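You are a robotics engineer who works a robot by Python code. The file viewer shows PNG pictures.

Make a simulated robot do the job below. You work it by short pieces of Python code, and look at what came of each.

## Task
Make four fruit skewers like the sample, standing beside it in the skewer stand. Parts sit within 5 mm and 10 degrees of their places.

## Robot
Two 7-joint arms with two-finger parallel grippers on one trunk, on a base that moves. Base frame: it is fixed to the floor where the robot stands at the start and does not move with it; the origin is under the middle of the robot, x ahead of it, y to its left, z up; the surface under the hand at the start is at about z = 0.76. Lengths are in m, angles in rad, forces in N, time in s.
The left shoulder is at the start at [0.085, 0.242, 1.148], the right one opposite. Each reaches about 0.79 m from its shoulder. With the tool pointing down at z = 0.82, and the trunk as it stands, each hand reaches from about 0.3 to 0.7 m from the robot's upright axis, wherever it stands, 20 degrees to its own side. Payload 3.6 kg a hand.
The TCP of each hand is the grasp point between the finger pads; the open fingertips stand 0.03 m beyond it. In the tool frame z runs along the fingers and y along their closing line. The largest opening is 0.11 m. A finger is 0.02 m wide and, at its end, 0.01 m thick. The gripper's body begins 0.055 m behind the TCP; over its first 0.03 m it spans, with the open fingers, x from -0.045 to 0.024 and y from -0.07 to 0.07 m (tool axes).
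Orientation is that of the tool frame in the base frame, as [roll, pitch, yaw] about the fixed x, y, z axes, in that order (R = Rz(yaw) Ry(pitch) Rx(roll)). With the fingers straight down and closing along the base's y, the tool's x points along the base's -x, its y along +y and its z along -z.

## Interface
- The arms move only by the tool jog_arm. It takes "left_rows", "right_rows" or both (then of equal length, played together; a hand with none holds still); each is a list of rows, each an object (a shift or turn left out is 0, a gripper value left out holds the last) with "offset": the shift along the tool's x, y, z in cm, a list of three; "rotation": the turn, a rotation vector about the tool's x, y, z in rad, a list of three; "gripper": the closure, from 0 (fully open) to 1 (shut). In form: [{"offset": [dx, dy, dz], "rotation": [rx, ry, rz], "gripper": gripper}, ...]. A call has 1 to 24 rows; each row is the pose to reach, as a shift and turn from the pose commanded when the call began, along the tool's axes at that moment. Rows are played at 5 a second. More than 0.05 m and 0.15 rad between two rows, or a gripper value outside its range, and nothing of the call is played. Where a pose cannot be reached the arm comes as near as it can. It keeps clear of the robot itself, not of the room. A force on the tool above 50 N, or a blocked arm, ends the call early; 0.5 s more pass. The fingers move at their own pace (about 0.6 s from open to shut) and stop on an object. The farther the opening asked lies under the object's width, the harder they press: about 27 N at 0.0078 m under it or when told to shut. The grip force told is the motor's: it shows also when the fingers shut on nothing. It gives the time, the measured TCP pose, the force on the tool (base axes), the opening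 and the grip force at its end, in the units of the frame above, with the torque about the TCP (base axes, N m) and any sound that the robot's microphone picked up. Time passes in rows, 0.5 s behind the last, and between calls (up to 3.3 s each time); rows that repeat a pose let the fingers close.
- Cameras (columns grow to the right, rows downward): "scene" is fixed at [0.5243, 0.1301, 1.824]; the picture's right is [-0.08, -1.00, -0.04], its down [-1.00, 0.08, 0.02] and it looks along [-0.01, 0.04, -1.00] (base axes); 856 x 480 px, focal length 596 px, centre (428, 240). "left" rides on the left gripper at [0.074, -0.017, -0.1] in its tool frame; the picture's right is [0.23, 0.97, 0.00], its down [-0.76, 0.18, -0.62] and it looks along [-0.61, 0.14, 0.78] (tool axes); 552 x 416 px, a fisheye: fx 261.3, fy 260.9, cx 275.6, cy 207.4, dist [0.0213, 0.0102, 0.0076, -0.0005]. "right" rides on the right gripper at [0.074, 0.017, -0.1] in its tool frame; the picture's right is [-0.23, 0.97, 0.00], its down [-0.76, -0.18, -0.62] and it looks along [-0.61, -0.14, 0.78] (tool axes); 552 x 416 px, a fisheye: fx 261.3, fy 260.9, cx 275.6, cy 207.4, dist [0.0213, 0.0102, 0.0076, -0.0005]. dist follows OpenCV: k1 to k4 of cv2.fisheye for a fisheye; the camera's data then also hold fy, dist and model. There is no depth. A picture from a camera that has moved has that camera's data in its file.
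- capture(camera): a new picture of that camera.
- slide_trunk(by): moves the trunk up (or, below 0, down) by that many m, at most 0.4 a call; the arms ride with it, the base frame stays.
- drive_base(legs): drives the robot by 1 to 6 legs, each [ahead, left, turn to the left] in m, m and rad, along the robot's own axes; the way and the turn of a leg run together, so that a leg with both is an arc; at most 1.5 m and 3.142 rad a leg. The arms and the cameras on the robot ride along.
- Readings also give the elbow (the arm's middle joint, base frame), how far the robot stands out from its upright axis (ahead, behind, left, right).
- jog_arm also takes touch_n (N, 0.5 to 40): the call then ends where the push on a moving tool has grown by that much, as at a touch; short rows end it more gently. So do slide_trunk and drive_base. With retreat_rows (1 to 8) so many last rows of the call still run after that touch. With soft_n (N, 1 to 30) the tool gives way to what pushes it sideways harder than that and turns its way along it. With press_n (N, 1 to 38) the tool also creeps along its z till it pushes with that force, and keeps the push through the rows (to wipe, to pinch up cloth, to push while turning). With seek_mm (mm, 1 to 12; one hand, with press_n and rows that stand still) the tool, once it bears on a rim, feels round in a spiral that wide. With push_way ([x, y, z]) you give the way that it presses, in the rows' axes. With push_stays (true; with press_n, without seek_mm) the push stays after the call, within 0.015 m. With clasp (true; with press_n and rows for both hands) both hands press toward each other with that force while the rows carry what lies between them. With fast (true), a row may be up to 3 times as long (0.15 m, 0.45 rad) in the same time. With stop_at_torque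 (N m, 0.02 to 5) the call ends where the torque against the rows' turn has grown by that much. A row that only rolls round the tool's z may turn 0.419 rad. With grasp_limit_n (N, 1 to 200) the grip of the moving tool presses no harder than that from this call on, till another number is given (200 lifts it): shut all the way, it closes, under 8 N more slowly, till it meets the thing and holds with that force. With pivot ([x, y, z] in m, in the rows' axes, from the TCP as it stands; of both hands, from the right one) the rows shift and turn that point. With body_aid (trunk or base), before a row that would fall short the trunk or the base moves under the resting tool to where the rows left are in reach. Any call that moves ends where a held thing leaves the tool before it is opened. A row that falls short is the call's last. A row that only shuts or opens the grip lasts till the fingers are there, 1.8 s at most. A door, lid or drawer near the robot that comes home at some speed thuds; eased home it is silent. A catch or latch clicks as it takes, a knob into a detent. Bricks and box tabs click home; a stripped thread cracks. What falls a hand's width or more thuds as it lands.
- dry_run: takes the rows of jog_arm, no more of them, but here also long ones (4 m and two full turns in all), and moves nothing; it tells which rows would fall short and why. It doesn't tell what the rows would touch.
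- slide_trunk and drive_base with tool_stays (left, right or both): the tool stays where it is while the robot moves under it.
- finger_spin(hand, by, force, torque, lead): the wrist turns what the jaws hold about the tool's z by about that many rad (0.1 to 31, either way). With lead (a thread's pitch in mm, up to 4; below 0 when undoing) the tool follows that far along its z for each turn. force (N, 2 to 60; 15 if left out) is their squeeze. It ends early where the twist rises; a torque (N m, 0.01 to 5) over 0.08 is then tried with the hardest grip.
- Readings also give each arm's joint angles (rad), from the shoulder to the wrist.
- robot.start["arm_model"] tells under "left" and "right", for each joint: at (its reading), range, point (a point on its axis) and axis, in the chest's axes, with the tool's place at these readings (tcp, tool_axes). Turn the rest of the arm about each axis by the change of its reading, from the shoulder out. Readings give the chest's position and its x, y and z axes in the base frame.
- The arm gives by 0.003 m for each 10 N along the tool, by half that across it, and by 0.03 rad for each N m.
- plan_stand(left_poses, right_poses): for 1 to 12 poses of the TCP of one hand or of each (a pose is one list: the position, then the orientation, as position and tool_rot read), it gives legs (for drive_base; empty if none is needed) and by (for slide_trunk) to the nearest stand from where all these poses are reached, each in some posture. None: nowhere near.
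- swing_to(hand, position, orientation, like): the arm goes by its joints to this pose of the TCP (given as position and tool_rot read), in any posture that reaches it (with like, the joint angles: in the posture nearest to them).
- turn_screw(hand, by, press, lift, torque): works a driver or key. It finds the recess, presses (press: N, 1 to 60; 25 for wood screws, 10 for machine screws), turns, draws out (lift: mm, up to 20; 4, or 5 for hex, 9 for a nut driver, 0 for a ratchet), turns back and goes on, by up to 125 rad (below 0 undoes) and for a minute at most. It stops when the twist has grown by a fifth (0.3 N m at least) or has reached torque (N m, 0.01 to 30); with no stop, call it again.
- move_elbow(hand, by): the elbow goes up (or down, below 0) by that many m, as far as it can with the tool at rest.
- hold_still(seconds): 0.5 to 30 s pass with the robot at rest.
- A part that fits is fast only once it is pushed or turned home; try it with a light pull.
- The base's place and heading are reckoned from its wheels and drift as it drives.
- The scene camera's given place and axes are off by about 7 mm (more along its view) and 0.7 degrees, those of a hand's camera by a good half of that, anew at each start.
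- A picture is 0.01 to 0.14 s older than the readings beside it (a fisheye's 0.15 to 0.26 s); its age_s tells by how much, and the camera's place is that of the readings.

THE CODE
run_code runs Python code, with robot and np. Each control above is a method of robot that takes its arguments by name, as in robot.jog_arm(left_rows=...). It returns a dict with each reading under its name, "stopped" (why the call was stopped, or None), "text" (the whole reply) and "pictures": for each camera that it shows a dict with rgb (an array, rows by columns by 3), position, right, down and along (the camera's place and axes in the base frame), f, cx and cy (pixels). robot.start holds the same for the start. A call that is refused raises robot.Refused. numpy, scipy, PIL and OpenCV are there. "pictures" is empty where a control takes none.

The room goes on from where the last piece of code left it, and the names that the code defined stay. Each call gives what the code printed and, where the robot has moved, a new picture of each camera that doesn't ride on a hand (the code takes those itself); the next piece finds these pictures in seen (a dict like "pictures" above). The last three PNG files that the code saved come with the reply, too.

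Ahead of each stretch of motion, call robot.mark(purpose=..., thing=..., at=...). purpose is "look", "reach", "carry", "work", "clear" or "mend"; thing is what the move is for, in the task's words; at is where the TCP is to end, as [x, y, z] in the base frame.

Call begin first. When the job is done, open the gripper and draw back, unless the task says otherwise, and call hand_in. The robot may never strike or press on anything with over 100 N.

Request:
begin()

```text
The code runs in /workdir/runs/start0.
time: 0.0
left_position: [0.3359, 0.3126, 1.0673]
left_tool_rot: [3.141, 0.001, -3.139]
left_ft_force: [0.4, -0.5, 0.5]
left_torque: [0.01, 0.02, -0.01]
left_finger_gap: 0.1099
left_grip_force: 0.1
left_joint angles: [1.717, 1.328, -1.079, 2.361, 2.831, -2.428, 2.018]
left_elbow: [0.1846, 0.5386, 1.1589]
right_position: [0.412, 0.0067, 1.0133]
right_tool_rot: [-3.141, 0.001, 3.141]
right_ft_force: [0.8, -0.1, -0.1]
right_torque: [0.02, 0.0, 0.02]
right_finger_gap: 0.1102
right_grip_force: 0.0
right_joint angles: [2.033, 0.216, -1.684, 1.822, -1.857, 1.749, -2.103]
right_elbow: [0.3841, -0.2787, 1.2319]
trunk travel left (down, up): [-0.264, 0.499]
robot x, y, heading: [-0.0027, -0.0011, -0.001]
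stands out: [0.47, 0.27, 0.608, 0.333]
chest position: [0.0658, 0.0001, 1.1515]
chest axes: [[0.9833, 0.0, -0.1819], [0.0, 1.0, -0.0002], [0.1819, 0.0002, 0.9833]]
at 0 s; pictures: scene
```

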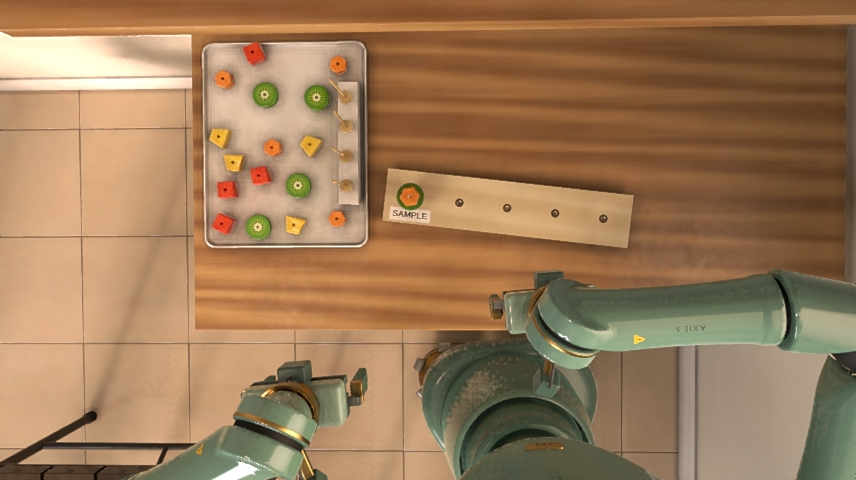

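```python
import cv2, json
from PIL import Image
print(robot.start.keys())
print(robot.start['text'] if 'text' in robot.start else '')
S=robot.start['pictures']['scene']
print({k:v for k,v in S.items() if k!='rgb'})
def save(name,img): Image.fromarray(img).save(name)
def zoom(img,x0,y0,x1,y1,s=4): return cv2.resize(img[y0:y1,x0:x1],None,fx=s,fy=s,interpolation=cv2.INTER_CUBIC)
L=robot.capture(camera='left'); R=robot.capture(camera='right')
print(L.keys())
l0=L['pictures']['left']; r0=R['pictures']['right']
print({k:v for k,v in l0.items() if k!='rgb'})
save('a.png',zoom(S['rgb'],190,30,450,260,5))
save('l.png',cv2.resize(l0['rgb'],None,fx=2,fy=2,interpolation=cv2.INTER_CUBIC))
save('r.png',cv2.resize(r0['rgb'],None,fx=2,fy=2,interpolation=cv2.INTER_CUBIC))
print(robot.start['arm_model'])
```

```text
dict_keys(['stopped', 'text', 'time', 'left_position', 'left_tool_rot', 'left_ft_force', 'left_torque', 'left_finger_gap', 'left_grip_force', 'left_joint angles', 'left_elbow', 'right_position', 'right_tool_rot', 'right_ft_force', 'right_torque', 'right_finger_gap', 'right_grip_force', 'right_joint angles', 'right_elbow', 'trunk travel left (down, up)', 'robot x, y, heading', 'stands out', 'chest position', 'chest axes', 'pictures', 'arm_model'])
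time: 0.0
left_position: [0.3359, 0.3126, 1.0673]
left_tool_rot: [3.141, 0.001, -3.139]
left_ft_force: [0.4, -0.5, 0.5]
left_torque: [0.01, 0.02, -0.01]
left_finger_gap: 0.1099
left_grip_force: 0.1
left_joint angles: [1.717, 1.328, -1.079, 2.361, 2.831, -2.428, 2.018]
left_elbow: [0.1846, 0.5386, 1.1589]
right_position: [0.412, 0.0067, 1.0133]
right_tool_rot: [-3.141, 0.001, 3.141]
right_ft_force: [0.8, -0.1, -0.1]
right_torque: [0.02, 0.0, 0.02]
right_finger_gap: 0.1102
right_grip_force: 0.0
right_joint angles: [2.033, 0.216, -1.684, 1.822, -1.857, 1.749, -2.103]
right_elbow: [0.3841, -0.2787, 1.2319]
trunk travel left (down, up): [-0.264, 0.499]
robot x, y, heading: [-0.0027, -0.0011, -0.001]
stands out: [0.47, 0.27, 0.608, 0.333]
chest position: [0.0658, 0.0001, 1.1515]
chest axes: [[0.9833, 0.0, -0.1819], [0.0, 1.0, -0.0002], [0.1819, 0.0002, 0.9833]]
{'position': array([0.5243, 0.1301, 1.824 ]), 'right': array([-0.0841, -0.9957, -0.0392]), 'down': array([-0.9964,  0.0835,  0.016 ]), 'along': array([-0.0126,  0.0404, -0.9991]), 'f': 595.6, 'cx': 428.0, 'cy': 240.0, 'age_s': 0.047}
dict_keys(['stopped', 'text', 'taken', 'pictures'])
{'position': array([0.2614, 0.2944, 1.1663]), 'right': array([-2.279e-01,  9.737e-01,  3.000e-04]), 'down': array([0.7617, 0.1782, 0.623 ]), 'along': array([ 0.6066,  0.1422, -0.7822]), 'f': 261.3, 'cx': 275.6, 'cy': 207.4, 'fy': 260.9, 'dist': array([ 0.0213,  0.0102,  0.0076, -0.0005]), 'model': 'fisheye', 'age_s': 0.185}
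{'left': {'at': [1.71705, 1.3282, -1.07826, 2.36178, 2.83162, -2.42793, 2.01708], 'range': [[-1.15192, 2.96706], [-0.40143, 2.56563], [-2.56563, 2.56563], [0.03491, 2.51327], [-2.86234, 2.86234], [-2.86234, 2.86234], [-3.00197, 3.00197]], 'point': [[0.0194, 0.1735, 0.0002], [0.0194, 0.2415, 0.0002], [0.0416, 0.3324, 0.0035], [0.1161, 0.5382, 0.0285], [0.1719, 0.4764, 0.0776], [0.2458, 0.3121, 0.1543], [0.2558, 0.3121, 0.1003]], 'axis': [[0.0, -1.0, -0.0002], [-0.1462, -0.0002, 0.9893], [-0.2376, -0.9707, -0.0353], [0.5829, -0.1134, -0.8046], [-0.3775, 0.8391, -0.3917], [-0.8595, 0.3727, 0.3498], [-0.1818, -0.0002, 0.9833]], 'slides': [False, False, False, False, False, False, False], 'tcp': [0.2804, 0.3121, -0.0325], 'tool_axes': [[-0.9833, -0.0011, -0.1818], [-0.0012, 1.0, 0.0], [0.1818, 0.0002, -0.9833]]}, 'right': {'at': [2.03278, 0.21555, -1.68494, 1.823, -1.85755, 1.74934, -2.10382], 'range': [[-1.15192, 2.96706], [-0.40143, 2.56563], [-2.56563, 2.56563], [0.03491, 2.51327], [-2.86234, 2.86234], [-2.86234, 2.86234], [-3.00197, 3.00197]], 'point': [[0.0194, -0.1739, 0.0002], [0.0194, -0.2419, 0.0001], [0.1012, -0.2619, 0.0409], [0.2992, -0.2804, 0.1359], [0.327, -0.1878, 0.1375], [0.33, 0.0067, 0.1149], [0.34, 0.0067, 0.0608]], 'axis': [[0.0, -1.0, -0.0002], [0.4461, 0.0002, -0.895], [0.8742, -0.214, 0.4358], [-0.4214, 0.1112, 0.9], [0.0153, 0.9932, -0.1155], [-0.6422, 0.4406, -0.6273], [0.1821, 0.0007, -0.9833]], 'slides': [False, False, False, False, False, False, False], 'tcp': [0.3646, 0.0068, -0.0719], 'tool_axes': [[-0.9833, 0.0004, -0.1821], [0.0003, 1.0, 0.0007], [0.1821, 0.0007, -0.9833]]}}
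at 0 s; pictures: a.png, l.png, r.png
```

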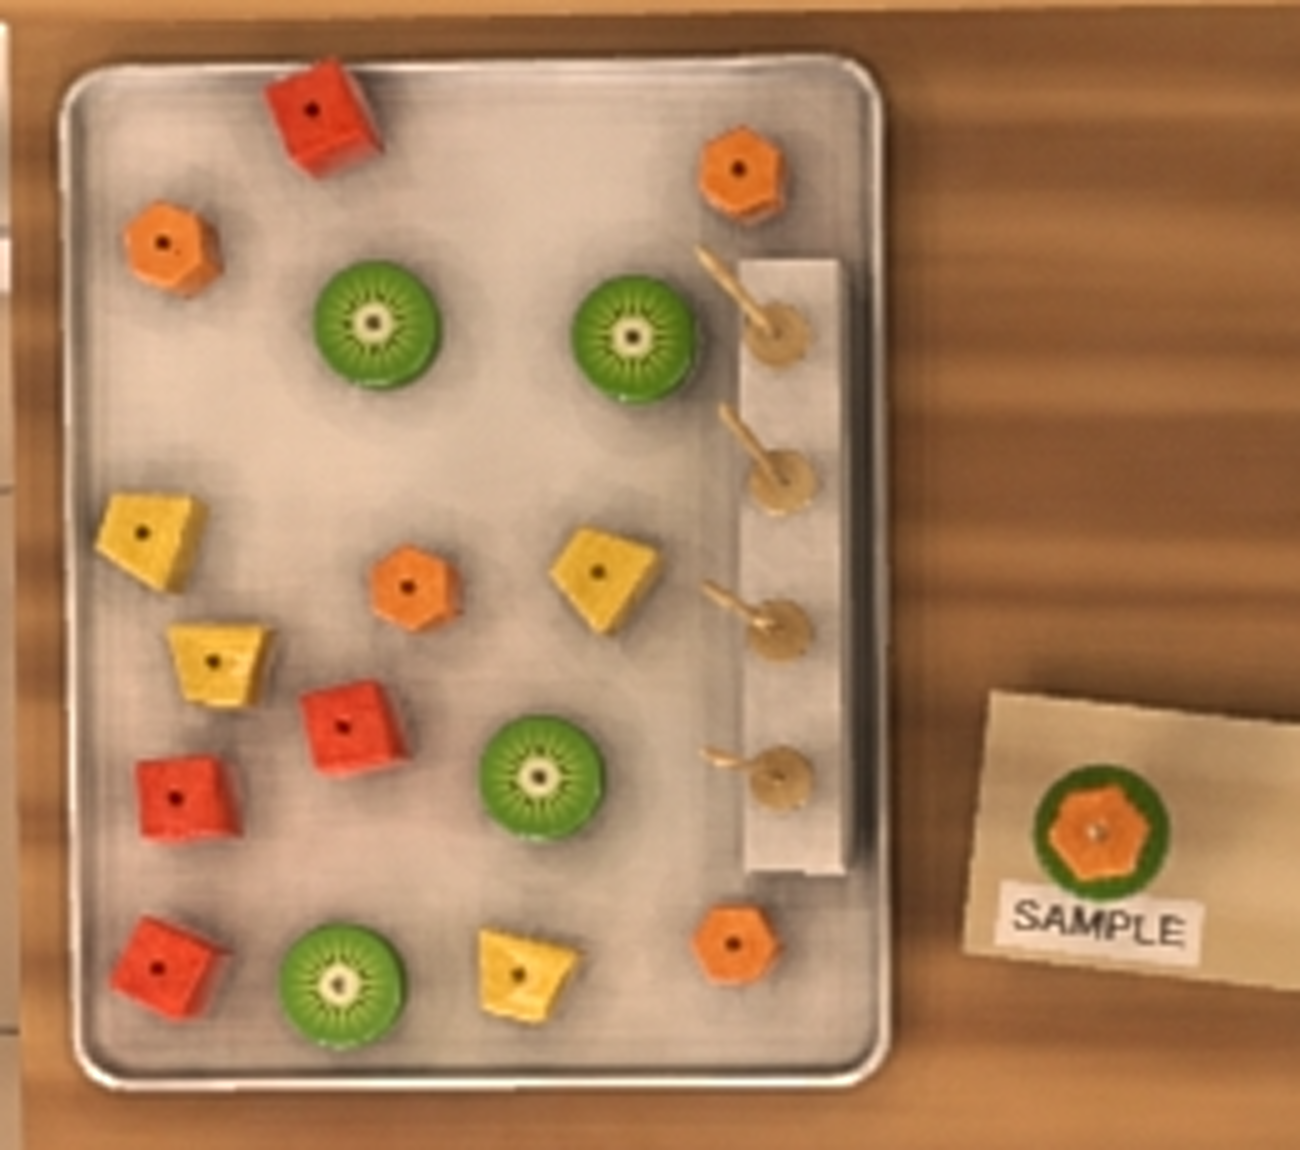

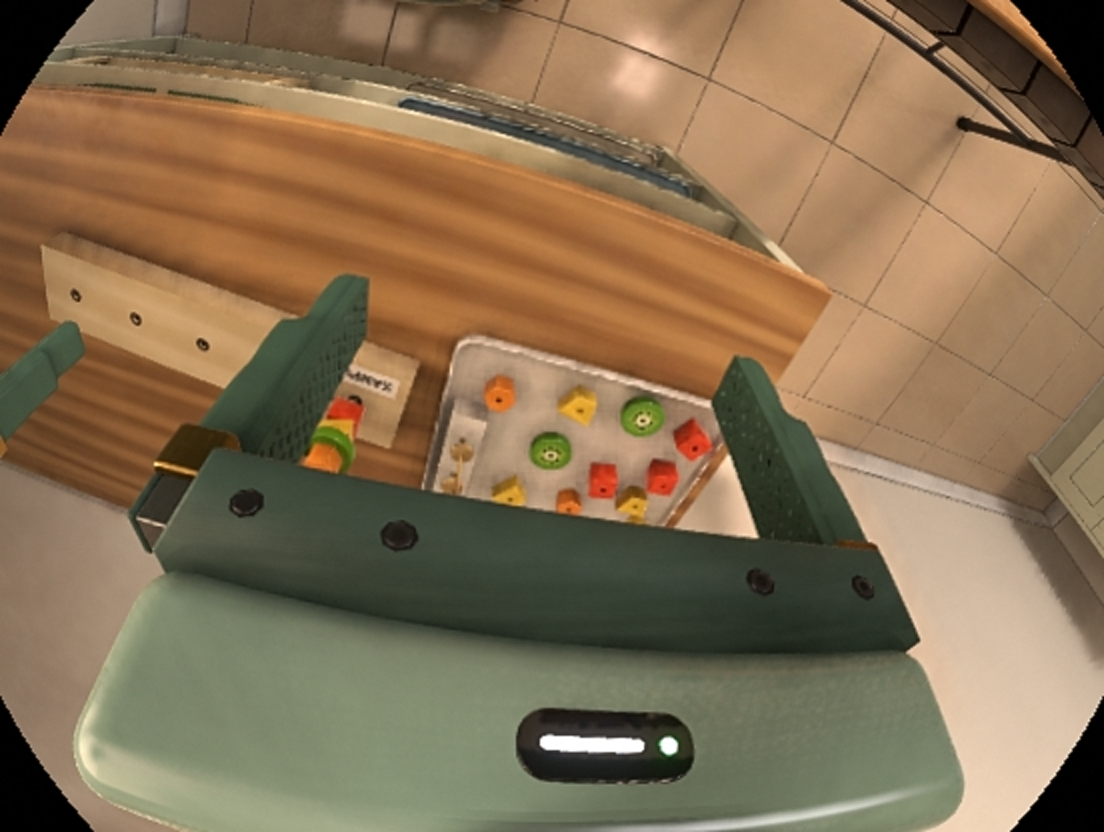

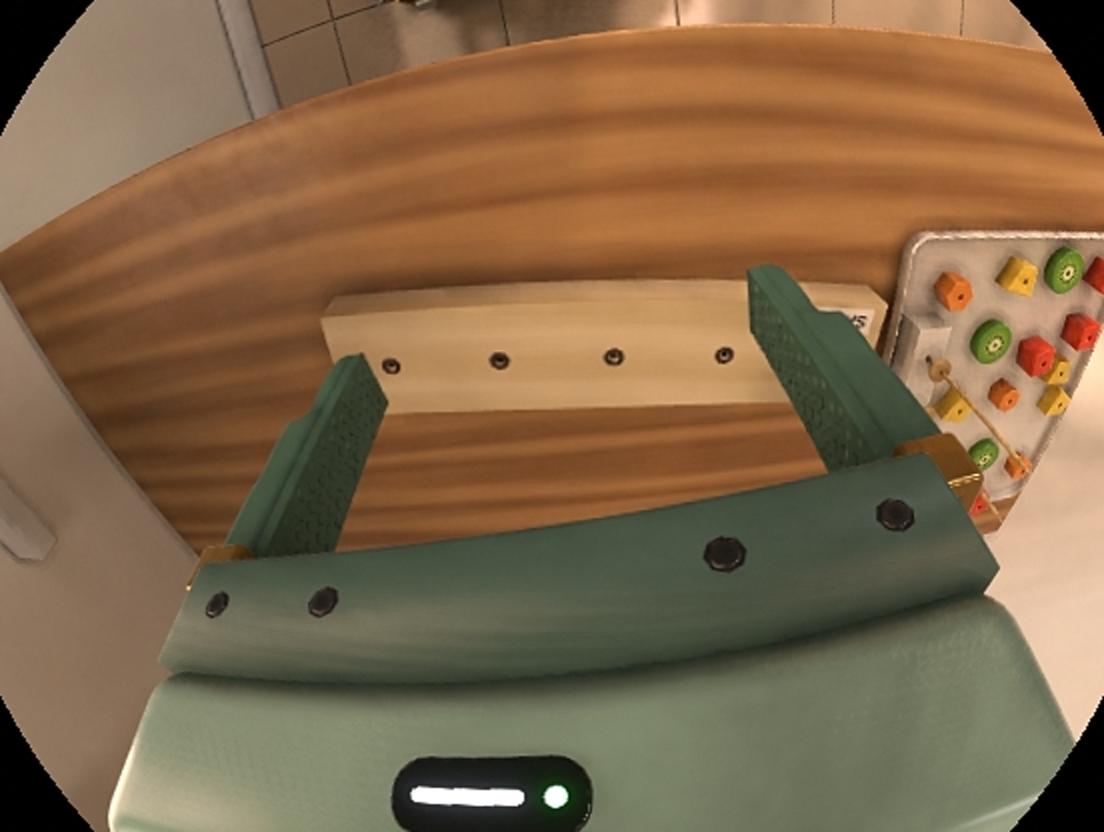

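```python
save('a.png',zoom(l0['rgb'],130,150,280,270,8))
save('b.png',zoom(r0['rgb'],420,100,552,280,6))
save('c.png',zoom(S['rgb'],370,150,650,260,5))
print({k:v for k,v in r0.items() if k!='rgb'})
```

```text
{'position': array([0.3385, 0.0251, 1.1136]), 'right': array([2.269e-01, 9.740e-01, 8.000e-04]), 'down': array([ 0.7616, -0.1779,  0.6232]), 'along': array([ 0.6071, -0.1408, -0.7821]), 'f': 261.3, 'cx': 275.6, 'cy': 207.4, 'fy': 260.9, 'dist': array([ 0.0213,  0.0102,  0.0076, -0.0005]), 'model': 'fisheye', 'age_s': 0.193}
at 0 s; pictures: a.png, b.png, c.png
```

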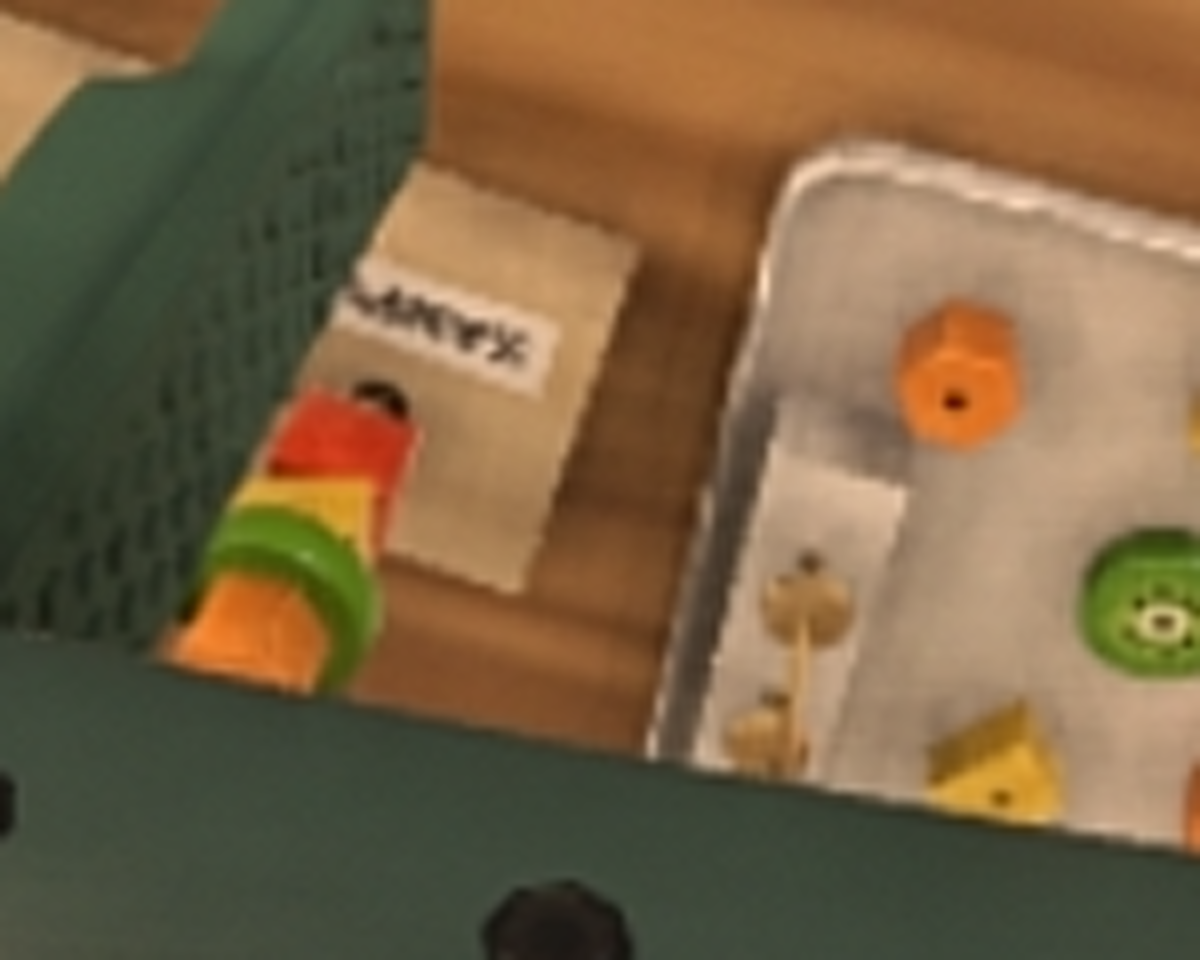

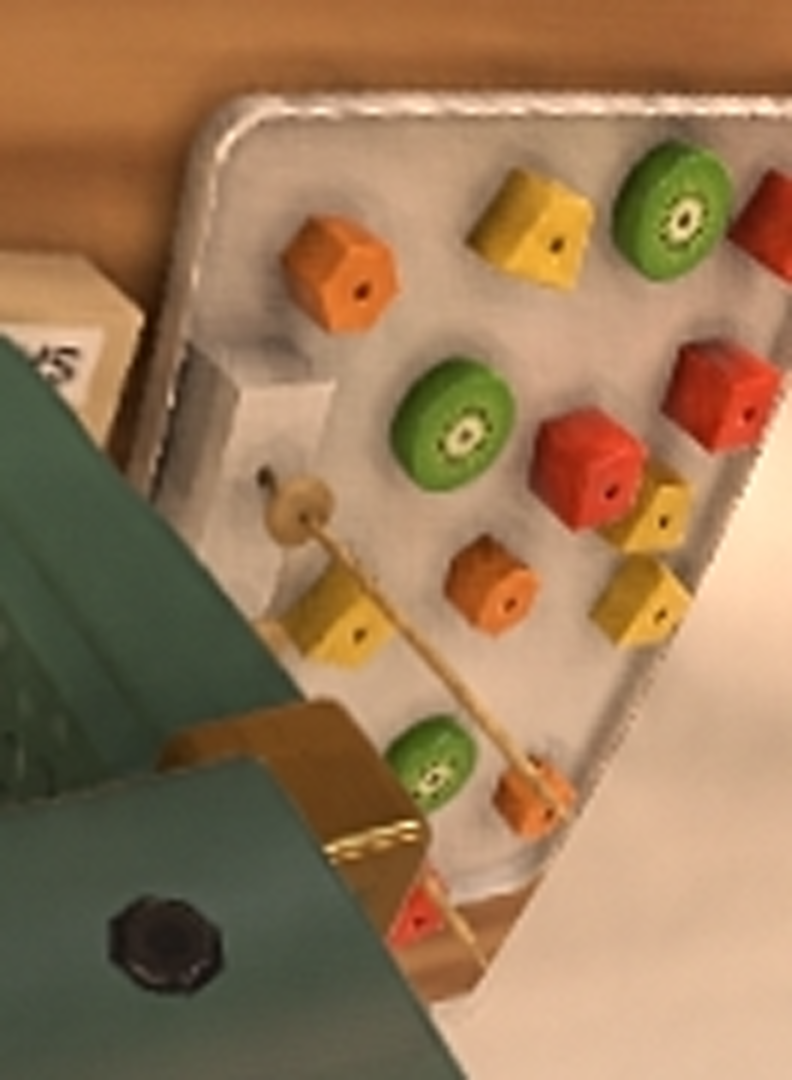

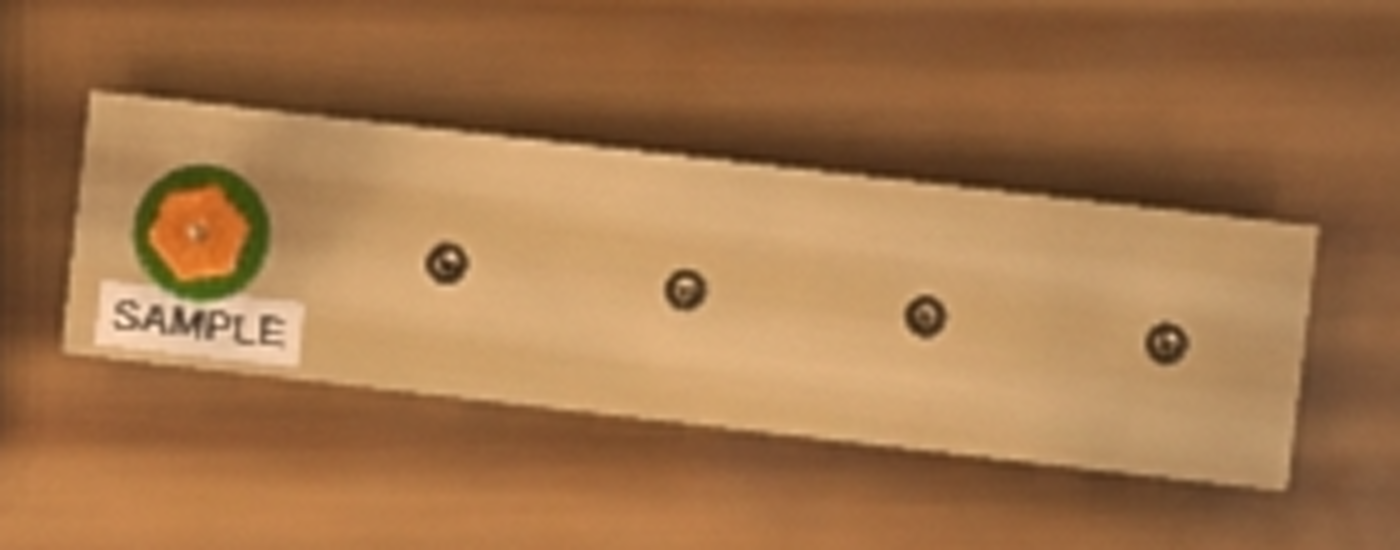

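```python
from scipy.spatial.transform import Rotation as Rot
from scipy.optimize import least_squares
np.set_printoptions(precision=4,suppress=True,linewidth=160)
def camR(c):
    M=np.stack([c['right'],c['down'],c['along']],1)
    U,_,Vt=np.linalg.svd(M); return U@Vt
def ray(c,uv):
    u,v=uv
    if c.get('model')=='fisheye':
        K=np.array([[c['f'],0,c['cx']],[0,c['fy'],c['cy']],[0,0,1]])
        p=cv2.fisheye.undistortPoints(np.array([[[u,v]]],float),K,np.array(c['dist'],float))[0,0]
        d=np.array([p[0],p[1],1.])
    else: d=np.array([(u-c['cx'])/c['f'],(v-c['cy'])/c['f'],1.])
    d=camR(c)@d
    return np.array(c['position']),d/np.linalg.norm(d)
def proj(c,P):
    P=np.atleast_2d(P); q=(P-c['position'])@camR(c)
    if c.get('model')=='fisheye':
        r=np.hypot(q[:,0],q[:,1]); th=np.arctan2(r,q[:,2]); k=c['dist']
        td=th*(1+k[0]*th**2+k[1]*th**4+k[2]*th**6+k[3]*th**8)
        s=td/np.maximum(r,1e-12)
        return np.stack([c['f']*q[:,0]*s+c['cx'],c['fy']*q[:,1]*s+c['cy']],1)
    return np.stack([c['f']*q[:,0]/q[:,2]+c['cx'],c['f']*q[:,1]/q[:,2]+c['cy']],1)
def onz(c,uv,z):
    o,d=ray(c,uv); return o+d*(z-o[2])/d[2]
def tri(obs):
    A=np.zeros((3,3));b=np.zeros(3)
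    for c,uv in obs:
        o,d=ray(c,uv); M=np.eye(3)-np.outer(d,d); A+=M;b+=M@o
    P=np.linalg.solve(A,b)
    return P,[np.round(proj(c,P)[0]-uv,1) for c,uv in obs]
def z_(x0,y0,s,x,y): return (x0+(x+.5)/s-.5,y0+(y+.5)/s-.5)
sA=lambda x,y:z_(190,30,5,x,y); sC=lambda x,y:z_(370,150,5,x,y)
lA=lambda x,y:z_(130,150,8,x,y); rB=lambda x,y:z_(420,100,6,x,y); f2=lambda x,y:z_(0,0,2,x,y)
print('o4',tri([(S,sA(733,944)),(l0,lA(955,401)),(r0,rB(362,291))]))
print('k3',tri([(S,sA(539,776)),(l0,lA(1162,622)),(r0,rB(464,436))]))
print('y3',tri([(S,sA(598,572)),(l0,lA(1001,797)),(r0,rB(359,635))]))
print('r',tri([(S,sA(343,727)),(r0,rB(611,492))]))
print('disc',tri([(S,sA(780,777)),(l0,lA(807,607)),(r0,rB(299,511))]))
print('tip',tri([(S,sA(703,752)),(r0,rB(566,815))]))
print('h1',tri([(S,sC(446,263)),(r0,f2(724,355))]))
print('h2',tri([(S,sC(685,289)),(r0,f2(614,357)),(l0,f2(203,344))]))
print('h3',tri([(S,sC(925,316)),(r0,f2(499,361)),(l0,f2(136,319))]))
print('h4',tri([(S,sC(1166,343)),(r0,f2(391,366)),(l0,f2(76,295))]))
print('holder corner',tri([(S,sA(745,871)),(l0,lA(908,490)),(r0,rB(334,381))]))
print('holder corner',tri([(S,sA(845,873)),(l0,lA(775,450)),(r0,rB(238,386))]))
print('holder hole',tri([(l0,lA(811,562)),(r0,rB(265,476))]))
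print('stand corner',tri([(S,sC(63,352)),(l0,lA(640,245)),(r0,rB(143,316))]))
print('table corner',tri([(S,(195.5,329)),(l0,f2(830,292))]))
```

```text
o4 (array([0.5559, 0.323 , 0.7812]), [array([4.5, 3.4]), array([5.5, 2.1]), array([-2.1,  3. ])])
k3 (array([0.6219, 0.3889, 0.7716]), [array([4.5, 3.3]), array([5.5, 2. ]), array([-2.6,  2.8])])
y3 (array([0.6913, 0.3596, 0.7786]), [array([4.6, 3.2]), array([5.3, 2.2]), array([-2.6,  2.2])])
r (array([0.6479, 0.4649, 0.7807]), [array([-1.3,  1.8]), array([-1.3,  1.3])])
disc (array([0.6112, 0.2979, 0.8017]), [array([4.5, 3.4]), array([5.4, 2.7]), array([-2.4,  2.1])])
tip (array([0.6147, 0.3088, 0.9235]), [array([-1. ,  1.1]), array([-1.2,  0.9])])
h1 (array([0.5734, 0.1116, 0.7737]), [array([ 0.8, -0.4]), array([ 0.8, -0.5])])
h2 (array([0.5501, 0.0243, 0.7873]), [array([4.5, 3.1]), array([0.5, 0.8]), array([3.5, 2.3])])
h3 (array([ 0.5337, -0.0574,  0.7878]), [array([4.7, 3.1]), array([1.8, 0.4]), array([2.7, 2. ])])
h4 (array([ 0.5168, -0.1382,  0.7885]), [array([4.6, 3.5]), array([ 2.3, -0.1]), array([2.1, 2.3])])
holder corner (array([0.5815, 0.316 , 0.7851]), [array([4.4, 3.1]), array([5.2, 1.9]), array([-2. ,  2.7])])
holder corner (array([0.5782, 0.2821, 0.7834]), [array([3.8, 3. ]), array([4.6, 1.9]), array([-1.7,  2.3])])
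holder hole (array([0.5921, 0.286 , 0.8021]), [array([-0. ,  0.1]), array([-0. , -0.1])])
stand corner (array([0.5448, 0.2447, 0.7766]), [array([3.4, 4.4]), array([4.3, 7.7]), array([-4. , -2.6])])
table corner (array([0.3843, 0.6175, 0.7246]), [array([ 3.6, -2.5]), array([ 3.7, -0.1])])
at 0 s; pictures: none, as the robot has not moved
```

```python
AM=robot.start['arm_model']
def chestT(r):
    T=np.eye(4); T[:3,:3]=np.array(r['chest axes']).T; T[:3,3]=r['chest position']; return T
def fk(hand,q,Tc,full=False):
    m=AM[hand]; T=Tc.copy(); pts=[];axs=[]
    for i in range(7):
        a=np.array(m['axis'][i]);a=a/np.linalg.norm(a);p=np.array(m['point'][i])
        pts.append(T[:3,:3]@p+T[:3,3]); axs.append(T[:3,:3]@a)
        Ri=Rot.from_rotvec(a*(q[i]-m['at'][i])).as_matrix()
        E=np.eye(4);E[:3,:3]=Ri;E[:3,3]=p-Ri@p; T=T@E
    E=np.eye(4);E[:3,:3]=np.array(m['tool_axes']).T;E[:3,3]=m['tcp']; T=T@E
    return (T,np.array(pts),np.array(axs)) if full else T
Tc0=chestT(robot.start)
for h in ['left','right']:
    T,pts,axs=fk(h,robot.start[h+'_joint angles'],Tc0,True); print(T,pts,sep='\n')
def ori(phi,th):
    phi=np.radians(phi);th=np.radians(th)
    z=np.array([np.sin(th)*np.cos(phi),np.sin(th)*np.sin(phi),-np.cos(th)])
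    x=np.array([np.cos(th)*np.cos(phi),np.cos(th)*np.sin(phi),np.sin(th)])
    return np.stack([x,np.cross(z,x),z],1)
def rpy(R): return Rot.from_matrix(R).as_euler('xyz').tolist()
def pose(p,R): return list(map(float,p))+rpy(R)
# rough places from the scene picture
FR={'r1':(312,109),'r2':(343,727),'r3':(176,798),'r4':(157,968),'y1':(143,533),'y2':(213,662),'y3':(598,572),'y4':(518,975),
'k1':(373,323),'k2':(633,337),'k3':(539,776),'k4':(338,985),'o1':(163,243),'o2':(738,168),'o3':(408,587),'o4':(733,944)}
for k,v in FR.items(): print(k,onz(S,sA(*v),0.785))
for v in [(776,334),(783,481),(780,629),(780,777)]: print('collar',onz(S,sA(*v),0.81))
for v in [(200,232),(446,263),(685,289),(925,316),(1166,343)]: print('hole',onz(S,sC(*v),0.79))
P=[pose([0.83,0.45,0.80],ori(0,30)),pose([0.80,0.30,0.80],ori(0,30)),pose([0.52,-0.14,0.83],ori(-6,30)),pose([0.52,-0.14,0.98],ori(-6,30)),pose([0.55,0.05,0.85],ori(174,30)),pose([0.55,0.05,0.98],ori(174,30)),pose([0.55,0.53,0.80],ori(0,30))]
print(robot.plan_stand(left_poses=P)['text'])
```

```text
[[-0.9999 -0.0028 -0.0004  0.3358]
 [-0.0027  1.      0.0002  0.3123]
 [ 0.0004  0.0002 -0.9999  1.0684]
 [ 0.      0.      0.      1.    ]]
[[0.0849 0.1736 1.1481]
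 [0.0849 0.2416 1.1481]
 [0.1074 0.3325 1.1473]
 [0.1852 0.5383 1.1583]
 [0.2491 0.4765 1.1964]
 [0.3358 0.3123 1.2583]
 [0.3358 0.3123 1.2034]]
[[-1.      0.0023  0.0003  0.4116]
 [ 0.0022  1.      0.002   0.007 ]
 [-0.0003  0.0019 -1.      1.0149]
 [ 0.      0.      0.      1.    ]]
[[ 0.0849 -0.1738  1.1482]
 [ 0.0849 -0.2418  1.1481]
 [ 0.1727 -0.2618  1.1734]
 [ 0.3847 -0.2804  1.2308]
 [ 0.4124 -0.1878  1.2275]
 [ 0.4115  0.0067  1.2049]
 [ 0.4115  0.0068  1.1499]]
r1 [0.8674 0.4527 0.785 ]
r2 [0.6504 0.461  0.785 ]
r3 [0.6307 0.5227 0.785 ]
r4 [0.5714 0.5349 0.785 ]
y1 [0.7248 0.5261 0.785 ]
y2 [0.6773 0.5052 0.785 ]
y3 [0.6965 0.3659 0.785 ]
y4 [0.558  0.4066 0.785 ]
k1 [0.7907 0.4377 0.785 ]
k2 [0.7773 0.3464 0.785 ]
k3 [0.6271 0.393  0.785 ]
k4 [0.5599 0.4708 0.785 ]
o1 [0.8256 0.5098 0.785 ]
o2 [0.8325 0.3044 0.785 ]
o3 [0.6973 0.4335 0.785 ]
o4 [0.5624 0.3297 0.785 ]
collar [0.7676 0.2921 0.81  ]
collar [0.7175 0.294  0.81  ]
collar [0.6674 0.2994 0.81  ]
collar [0.617  0.3038 0.81  ]
hole [0.5901 0.1974 0.79  ]
hole [0.572  0.1132 0.79  ]
hole [0.556  0.0318 0.79  ]
hole [ 0.5397 -0.0494  0.79  ]
hole [ 0.5234 -0.1305  0.79  ]
legs: [[0.075, 0.225, 0.0], [0.0, 0.0, -1.047]]
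by: 0.0
at 0 s; pictures: scene
```

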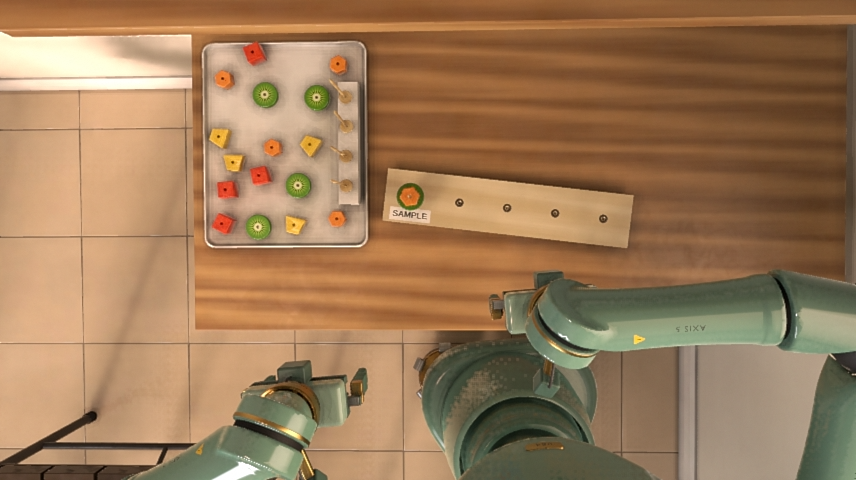

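```python
def rotm(a,t):
    t=np.asarray(t,float); return Rot.from_rotvec(t[...,None]*a).as_matrix()
def pk1(a,p,q):
    pp=p-(p@a)[...,None]*a; qq=q-(q@a)[...,None]*a
    return np.arctan2(np.cross(pp,qq)@a,(pp*qq).sum(-1))
def pk2(a1,a2,p,q,sg):
    # R(a1,t1) R(a2,t2) p = q
    d=a1@a2; al=(d*(p@a2)-q@a1)/(d*d-1); be=(d*(q@a1)-p@a2)/(d*d-1); cr=np.cross(a1,a2)
    g2=((p*p).sum(-1)-al**2-be**2-2*al*be*d)/(cr@cr)
    ok=g2>=0; g=sg*np.sqrt(np.maximum(g2,0))
    c=al[...,None]*a1+be[...,None]*a2+g[...,None]*cr
    return pk1(a1,c,q),pk1(a2,p,c),ok
wrap=lambda a:(a+np.pi)%(2*np.pi)-np.pi
def ik_all(hand,p,R,Tc,n=72):
    m=AM[hand]; A=np.array(m['axis']);A=A/np.linalg.norm(A,axis=1)[:,None]; Pn=np.array(m['point']); at=np.array(m['at']); rg=np.array(m['range'])
    R0=np.array(m['tool_axes']).T; Sh=Pn[1];W0=Pn[5];E0=Pn[3]
    Rc=Tc[:3,:3].T@R; pc=Tc[:3,:3].T@(np.array(p)-Tc[:3,3])
    W=pc+Rc@(R0.T@(W0-np.array(m['tcp'])))
    q4s=np.linspace(0.35,rg[3,1],200); Ws=E0+rotm(A[3],q4s-at[3])@(W0-E0); ds=np.linalg.norm(Ws-Sh,axis=1); d=np.linalg.norm(W-Sh)
    if d>ds.max() or d<ds.min(): return np.zeros((0,7)),np.zeros((0,3))
    q4=np.interp(d,ds[::-1],q4s[::-1]); R4=rotm(A[3],q4-at[3]); W4=E0+R4@(W0-E0)-Sh; W4*=d/np.linalg.norm(W4)
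    q3=np.linspace(rg[2,0],rg[2,1],n); R3=rotm(A[2],q3-at[2]); p3=R3@W4; tgt=np.tile(W-Sh,(n,1))
    out=[];el=[]
    for s1 in (1,-1):
        t1,t2,ok=pk2(A[0],A[1],p3,tgt,s1)
        R123=rotm(A[0],t1)@rotm(A[1],t2)@R3; Rw=np.swapaxes(R123@R4,1,2)@Rc@R0.T
        E=(Sh+R123@(E0-Sh))@Tc[:3,:3].T+Tc[:3,3]
        for s2 in (1,-1):
            t5,t6,ok2=pk2(A[4],A[5],np.tile(A[6],(n,1)),Rw@A[6],s2)
            R7=np.swapaxes(rotm(A[4],t5)@rotm(A[5],t6),1,2)@Rw; v=np.cross(A[6],[0,1,0.]); t7=pk1(A[6],np.tile(v,(n,1)),R7@v)
            Q=np.stack([t1+at[0],t2+at[1],q3,np.full(n,q4),t5+at[4],t6+at[5],t7+at[6]],1)
            mid=rg.mean(1); Q=mid+wrap(Q-mid)
            g=ok&ok2&(Q>=rg[:,0]).all(1)&(Q<=rg[:,1]).all(1)
            out.append(Q[g]);el.append(E[g])
    return np.concatenate(out),np.concatenate(el)
def standT(x,y,hd,dz=0):
    T=np.eye(4);T[:3,:3]=Rot.from_euler('z',hd,degrees=True).as_matrix();T[:3,3]=[x,y,dz]; return T@Tc0
Q,E=ik_all('left',robot.start['left_position'],Rot.from_euler('xyz',robot.start['left_tool_rot']).as_matrix(),Tc0)
print(len(Q)); i=np.argmin(np.linalg.norm(Q-robot.start['left_joint angles'],axis=1)); print(Q[i],E[i]); print(fk('left',Q[0],Tc0))
FP={k:onz(S,sA(*v),0.785) for k,v in FR.items()}
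HP=[onz(S,sC(*v),0.79) for v in [(200,232),(446,263),(685,289),(925,316),(1166,343)]]
rgL=np.array(AM['left']['range'])
def feas(p,phi,th,Tc,marg=0.1):
    R=ori(phi,th); Q,E=ik_all('left',np.array(p)-0.018*R[:,2],R,Tc,48)
    g=(E[:,2]>1.02)&((Q-rgL[:,0]).min(1)>marg)&((rgL[:,1]-Q).min(1)>marg)
    Q=Q[g]
    a=(Q[:,5]>0).any(); b=(Q[:,5]<0).any()
    return '#' if a and b else '+' if a else '-' if b else '.'
def show(Tc):
    print('shoulder',(Tc@[0.0194,0.2415,0,1])[:3]); print('      '+''.join('%-6d'%a for a in range(-180,180,60)))
    for k in ['r1','o1','o2','y1','y3','r4','y4','o4']:
        print('%-6s'%k+''.join(feas(FP[k]-[0,0,0.01],a,30,Tc) for a in range(-180,180,10)))
    for i in (1,4):
        for z in (0.82,0.97): print('h%d %2d '%(i,z*100)+''.join(feas([*HP[i][:2],z],a,30,Tc) for a in range(-180,180,10)))
for st in [(0.06,0.1,-5),(0.06,0.15,-30),(0.06,0.2,-45),(0.075,0.225,-60)]:
    print(st); show(standT(*st))
```

```text
89
[ 1.6853  1.3266 -1.0479  2.3629  2.8322 -2.4378  2.0258] [0.1855 0.5383 1.1559]
[[-0.9999 -0.0026  0.001   0.3359]
 [-0.0025  1.      0.0006  0.3126]
 [-0.001   0.0006 -0.9999  1.0673]
 [ 0.      0.      0.      1.    ]]
(0.06, 0.1, -5)
shoulder [0.1656 0.3333 1.1479]
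      -180  -120  -60   0     60    120   
r1    ....................................
o1    ....................................
o2    .................###................
y1    .............###############........
y3    ........#####################.......
r4    ####################################
y4    ##################-----#############
o4    ################-----###############
h1 82 -###################################
h1 97 .+###########################+++++++
h4 82 ......###+######-...................
h4 97 .....############...................
(0.06, 0.15, -30)
shoulder [0.2543 0.3168 1.1479]
      -180  -120  -60   0     60    120   
r1    ...............##########...........
o1    ..............#############.........
o2    ..........################..........
y1    .........########################...
y3    ####################################
r4    ####################################
y4    ####################################
o4    ##################-----#############
h1 82 #############-----###############-##
h1 97 +############################+++++.+
h4 82 ########+##############.............
h4 97 ########################...........-
(0.06, 0.2, -45)
shoulder [0.2909 0.3108 1.1479]
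      -180  -120  -60   0     60    120   
r1    .............##############.........
o1    ............#################.......
o2    ........####################........
y1    .......############################.
y3    ####################################
r4    ####################################
y4    ###################...##############
o4    ################......-#############
h1 82 ############-------#############-###
h1 97 ###########........##########+++..##
h4 82 ##########################........##
h4 97 ##########################+++..###+#
(0.075, 0.225, -60)
shoulder [0.3267 0.2723 1.1479]
      -180  -120  -60   0     60    120   
r1    ............#################.......
o1    ............##################......
o2    .......########################.....
y1    #.....##############################
y3    ####################################
r4    ################-###################
y4    ##################.......###########
o4    ###############..........###########
h1 82 ###########........#################
h1 97 #########.............##############
h4 82 ####################################
h4 97 ##########################++++++.++#
at 0 s; pictures: none, as the robot has not moved
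```

```python
g=lambda im,ga=0.7:(255*(im/255.)**ga).astype(np.uint8)
save('a.png',g(zoom(S['rgb'],380,290,700,480,4)))
save('b.png',g(zoom(l0['rgb'],20,0,440,160,3)))
for uv in [(180,37),(400,72),(665,148)]:
    print([onz(l0,f2(*uv),z) for z in (0,0.1)])
for uv in [(400,103),(690,197)]:
    print('towel',[onz(l0,f2(*uv),z) for z in (0.4,0.6,0.7)])
for uv in [(100,90),(400,135),(830,292)]:
    print('edge',onz(l0,f2(*uv),0.755))
for uv in [(400,3),(495,12)]:
    print('base',[onz(l0,f2(*uv),z) for z in (0.0,0.1,0.3)])
for uv in [(418,380),(428,358),(500,341),(595,400),(430,430)]:
    print('base',[onz(S,uv,z) for z in (0.1,0.3,0.6)])
```

```text
[array([ 0.2886, -0.5643,  0.    ]), array([ 0.2863, -0.4907,  0.1   ])]
[array([ 0.3419, -0.0127,  0.    ]), array([0.335 , 0.0136, 0.1   ])]
[array([0.3845, 0.5767, 0.    ]), array([0.3739, 0.5525, 0.1   ])]
towel [array([0.3587, 0.0991, 0.4   ]), array([0.3333, 0.1501, 0.6   ]), array([0.3206, 0.1756, 0.7   ])]
towel [array([0.4026, 0.5396, 0.4   ]), array([0.3657, 0.4756, 0.6   ]), array([0.3473, 0.4436, 0.7   ])]
edge [ 0.3148 -0.1     0.755 ]
edge [0.3387 0.1931 0.755 ]
edge [0.3784 0.5877 0.755 ]
base [array([ 0.1946, -0.0365,  0.    ]), array([ 0.2003, -0.0082,  0.1   ]), array([0.2117, 0.0486, 0.3   ])]
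base [array([0.1852, 0.1603, 0.    ]), array([0.1918, 0.1718, 0.1   ]), array([0.2048, 0.1948, 0.3   ])]
base [array([0.0989, 0.2631, 0.1   ]), array([0.1483, 0.2477, 0.3   ]), array([0.2223, 0.2245, 0.6   ])]
base [array([0.1607, 0.2287, 0.1   ]), array([0.2029, 0.2172, 0.3   ]), array([0.2662, 0.2001, 0.6   ])]
base [array([0.1941, 0.0168, 0.1   ]), array([0.2324, 0.0299, 0.3   ]), array([0.2899, 0.0497, 0.6   ])]
base [array([ 0.0035, -0.2407,  0.1   ]), array([ 0.0639, -0.1977,  0.3   ]), array([ 0.1545, -0.1332,  0.6   ])]
base [array([-0.0493,  0.2406,  0.1   ]), array([0.0172, 0.2278, 0.3   ]), array([0.1171, 0.2085, 0.6   ])]
at 0 s; pictures: a.png, b.png
```

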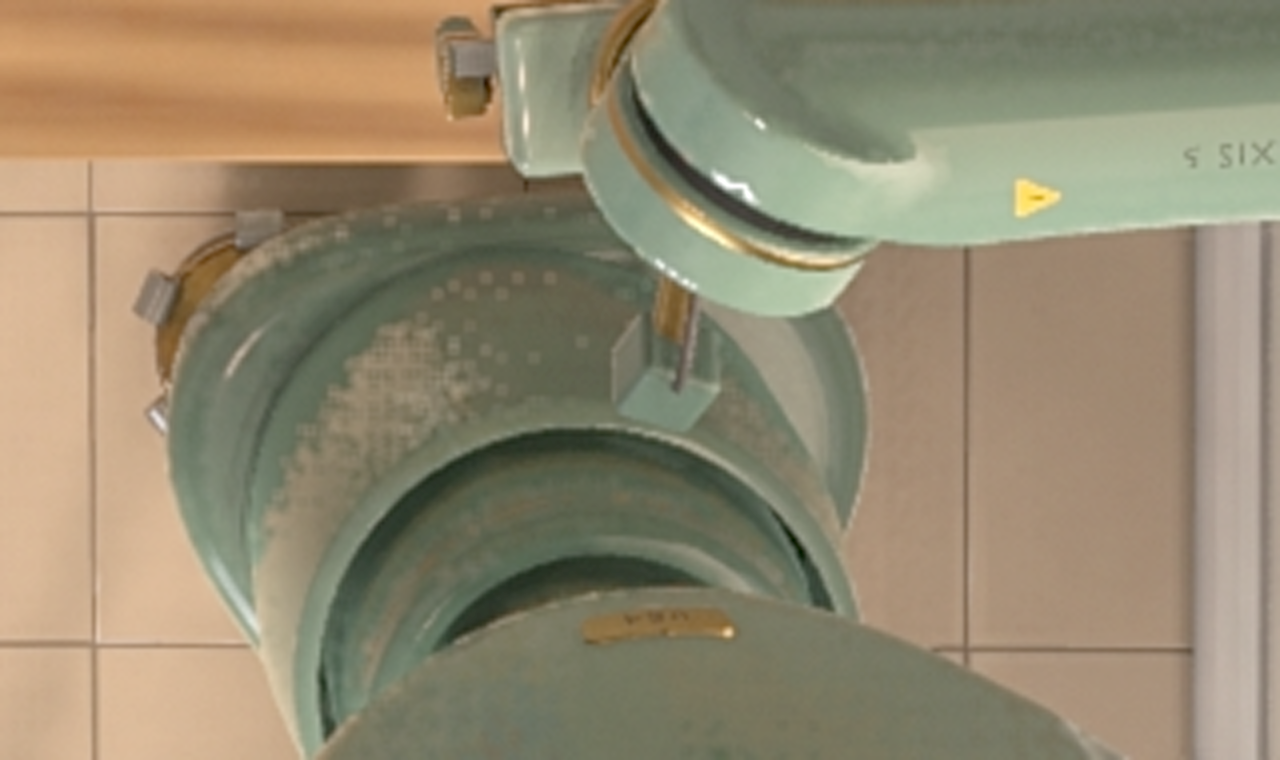

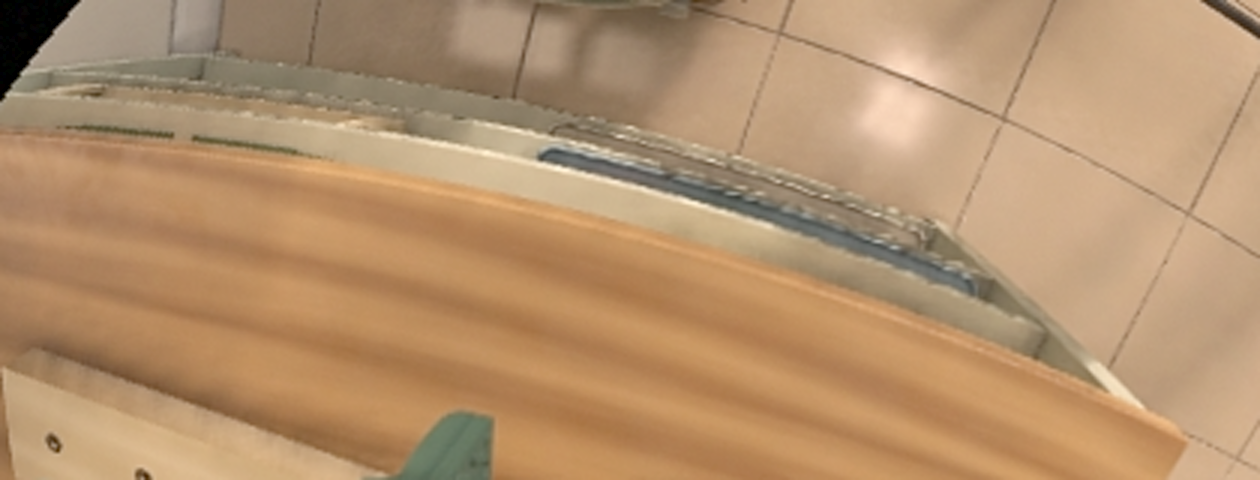

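```python
save('a.png',g(zoom(S['rgb'],0,0,260,110,5),0.9))
Tc1=standT(0.025,0.2,-50)
def opts(p,phi,th,Tc,zs=(1.05,1.15,1.25)):
    R=ori(phi,th); Q,E=ik_all('left',np.array(p)-0.018*R[:,2],R,Tc,240)
    for b in (1,-1):
        s=''
        for z in zs:
            gi=np.where((Q[:,5]*b>0)&(abs(E[:,2]-z)<0.015)&(Q[:,2]<0.3))[0]
            if len(gi):
                i=gi[np.argmin(abs(E[gi,2]-z))]; s+=' | '+' '.join('%5.2f'%v for v in Q[i])
            else: s+=' | '+' '*41
        print('  %+d'%b,s)
for nm,p,phi in [('s4',[0.617,0.30,0.84],-11),('s1',[0.767,0.29,0.84],-11),('r1',FP['r1'],23),('r4',FP['r4'],-27),('y2',FP['y2'],-95),('y4',FP['y4'],-110),('y1',FP['y1'],-22),('y3',FP['y3'],-39),
   ('h1lo',[*HP[1][:2],0.82],-11),('h1hi',[*HP[1][:2],0.96],-11),('h4lo',[*HP[4][:2],0.82],-11),('h4hi',[*HP[4][:2],0.96],-11),
   ('h1lo',[*HP[1][:2],0.845],169),('h1hi',[*HP[1][:2],0.96],169),('h2lo',[*HP[2][:2],0.845],169),('h2hi',[*HP[2][:2],0.96],169),('h4lo',[*HP[4][:2],0.845],169),('h4hi',[*HP[4][:2],0.96],169)]:
    print(nm,phi); opts(p,phi,30,Tc1)
print(onz(S,(680,400),0),onz(S,(100,90),0))
```

```text
s4 -11
  +1  |                                           |  1.61  2.00 -2.01  2.36 -2.84  1.14  1.10 |                                          
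  -1  |  2.23  2.23 -2.35  2.36  1.07 -1.45 -1.69 |  1.61  2.00 -2.01  2.36  0.92 -1.14 -1.42 |  0.46  1.99 -1.17  2.36  0.62 -0.86 -0.95
s1 -11
  +1  |  2.59  1.92 -2.57  1.79 -2.59  1.25  0.48 |  1.42  1.71 -1.71  1.79 -2.39  0.92  0.84 | -0.25  2.04 -0.53  1.79 -2.37  0.38  1.60
  -1  |  2.59  1.92 -2.57  1.79  1.25 -1.25 -1.96 |  1.42  1.71 -1.71  1.79  1.24 -0.92 -1.82 | -0.25  2.04 -0.53  1.79  0.96 -0.38 -1.35
r1 23
  +1  |  0.02  1.27  0.01  1.02 -2.47  1.08  0.63 | -1.01  1.81  0.14  1.02 -1.53  0.49  0.97 |                                          
  -1  |  0.02  1.27  0.01  1.02  1.25 -1.08 -1.93 | -1.01  1.81  0.14  1.02  1.86 -0.49 -1.92 |                                          
r4 -27
  +1  |                                           |  1.66  2.53 -2.22  1.86 -1.51  0.45 -0.63 |  0.83  2.09 -2.18  1.86  1.31  0.49 -3.00
  -1  |                                           |  1.66  2.53 -2.22  1.86  1.86 -0.45  2.74 |  0.67  2.05 -2.11  1.86 -1.47 -0.60  0.40
y2 -95
  +1  |  2.39  2.09 -2.29  0.96 -1.75  1.71 -2.42 |  1.13  1.73 -2.14  0.96 -0.40  1.30 -2.71 |                                          
  -1  |  2.39  2.09 -2.29  0.96  2.44 -1.71  1.77 | -1.00  1.82 -0.76  0.96 -1.87 -1.49  0.85 |                                          
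y4 -110
  +1  |  2.14  2.36 -2.20  1.73 -1.82  1.56 -2.14 |  1.63  2.13 -2.16  1.73 -1.25  1.09 -2.16 | -0.32  2.01 -1.15  1.73  0.42  0.90  2.98
  -1  |  2.14  2.36 -2.20  1.73  2.23 -1.56  1.92 |  1.63  2.13 -2.16  1.73  2.48 -1.09  1.57 | -0.11  1.98 -1.26  1.73 -2.44 -0.83  0.42
y1 -22
  +1  |  2.25  2.31 -2.16  1.43 -1.96  0.97 -0.60 |  1.60  2.05 -2.18  1.43 -1.12  0.41 -0.63 |                                          
  -1  |                                           |  1.60  2.05 -2.18  1.43  2.23 -0.41  2.73 |                                          
y3 -39
  +1  |                                           |  1.57  1.96 -2.09  1.79 -1.83  0.41 -0.01 | -0.46  2.08 -0.87  1.79  1.63  0.55 -2.92
  -1  |                                           |  1.57  1.96 -2.09  1.79  1.52 -0.41 -2.94 | -0.46  2.08 -0.87  1.79 -1.23 -0.55  0.50
h1lo -11
  +1  |                                           |                                           | -0.84  2.43  0.18  2.30 -2.82  1.13  2.27
  -1  |  0.77  1.23 -1.06  2.30  1.13 -1.86 -0.81 |  1.91  1.17 -2.35  2.30  1.09 -1.54 -0.59 | -0.84  2.43  0.18  2.30  0.94 -1.13 -0.25
h1hi -11
  +1  |                                           |  1.79  1.36 -1.64  2.45 -2.78  2.02  1.09 |                                          
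  -1  |  0.77  1.17 -0.50  2.45  1.90 -2.53 -0.58 |  1.79  1.36 -1.64  2.45  1.71 -2.02 -0.71 |                                          
h4lo -11
  +1  |                                           |  1.81  0.36 -2.14  1.62 -2.49  1.50  1.71 |                                          
  -1  |  1.41  0.47 -1.58  1.62  1.38 -1.94 -0.62 |  1.81  0.36 -2.14  1.62  1.52 -1.50 -0.56 |                                          
h4hi -11
  +1  |  1.38  0.43 -1.11  1.75  2.71  2.70  0.50 |  1.76  0.50 -1.60  1.75 -2.80  2.13  1.16 |  2.15  0.40 -2.11  1.75 -2.24  1.61  1.55
  -1  |  1.38  0.43 -1.11  1.75  1.86 -2.70 -0.35 |  1.76  0.50 -1.60  1.75  1.81 -2.13 -0.52 |  2.15  0.40 -2.11  1.75  1.86 -1.61 -0.64
h1lo 169
  +1  |  1.03  1.08 -0.96  1.55 -2.21  2.22 -2.85 |  1.85  1.10 -2.11  1.55 -1.54  1.67 -2.70 | -0.86  2.49  0.10  1.55 -0.66  1.22 -2.99
  -1  |  1.03  1.08 -0.96  1.55  2.50 -2.22  1.87 |  1.85  1.10 -2.11  1.55  2.61 -1.67  1.46 |                                          
h1hi 169
  +1  |                                           |  1.77  1.20 -1.62  1.63 -1.87  2.20 -2.77 |  2.43  1.02 -2.57  1.63 -1.34  1.78 -2.76
  -1  |                                           |  1.77  1.20 -1.62  1.63  2.83 -2.20  1.93 |                                          
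h2lo 169
  +1  |  1.23  0.88 -1.15  1.40 -2.16  2.16 -2.73 |  1.83  0.86 -2.11  1.40 -1.41  1.62 -2.62 |                                          
  -1  |  1.23  0.88 -1.15  1.40  2.48 -2.16  1.92 |  1.83  0.86 -2.11  1.40  2.69 -1.62  1.49 |                                          
h2hi 169
  +1  |                                           |  1.77  0.96 -1.62  1.48 -1.80  2.13 -2.65 |  2.30  0.79 -2.48  1.48 -1.16  1.70 -2.69
  -1  |                                           |  1.77  0.96 -1.62  1.48  2.81 -2.13  1.97 |                                          
h4lo 169
  +1  |  1.38  0.29 -1.08  0.71 -2.44  2.26 -2.89 |  1.83  0.18 -2.57  0.71 -0.78  1.69 -2.87 |                                          
  -1  |  1.38  0.29 -1.08  0.71  2.33 -2.26  1.88 |                                           |                                          
h4hi 169
  +1  |                                           |  1.77  0.40 -1.64  0.86 -1.80  2.17 -2.73 |                                          
  -1  |                                           |  1.77  0.40 -1.64  0.86  2.86 -2.17  1.93 |                                          
[-0.0454 -0.5163  0.    ] [1.0532 1.1851 0.    ]
at 0 s; pictures: a.png
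```

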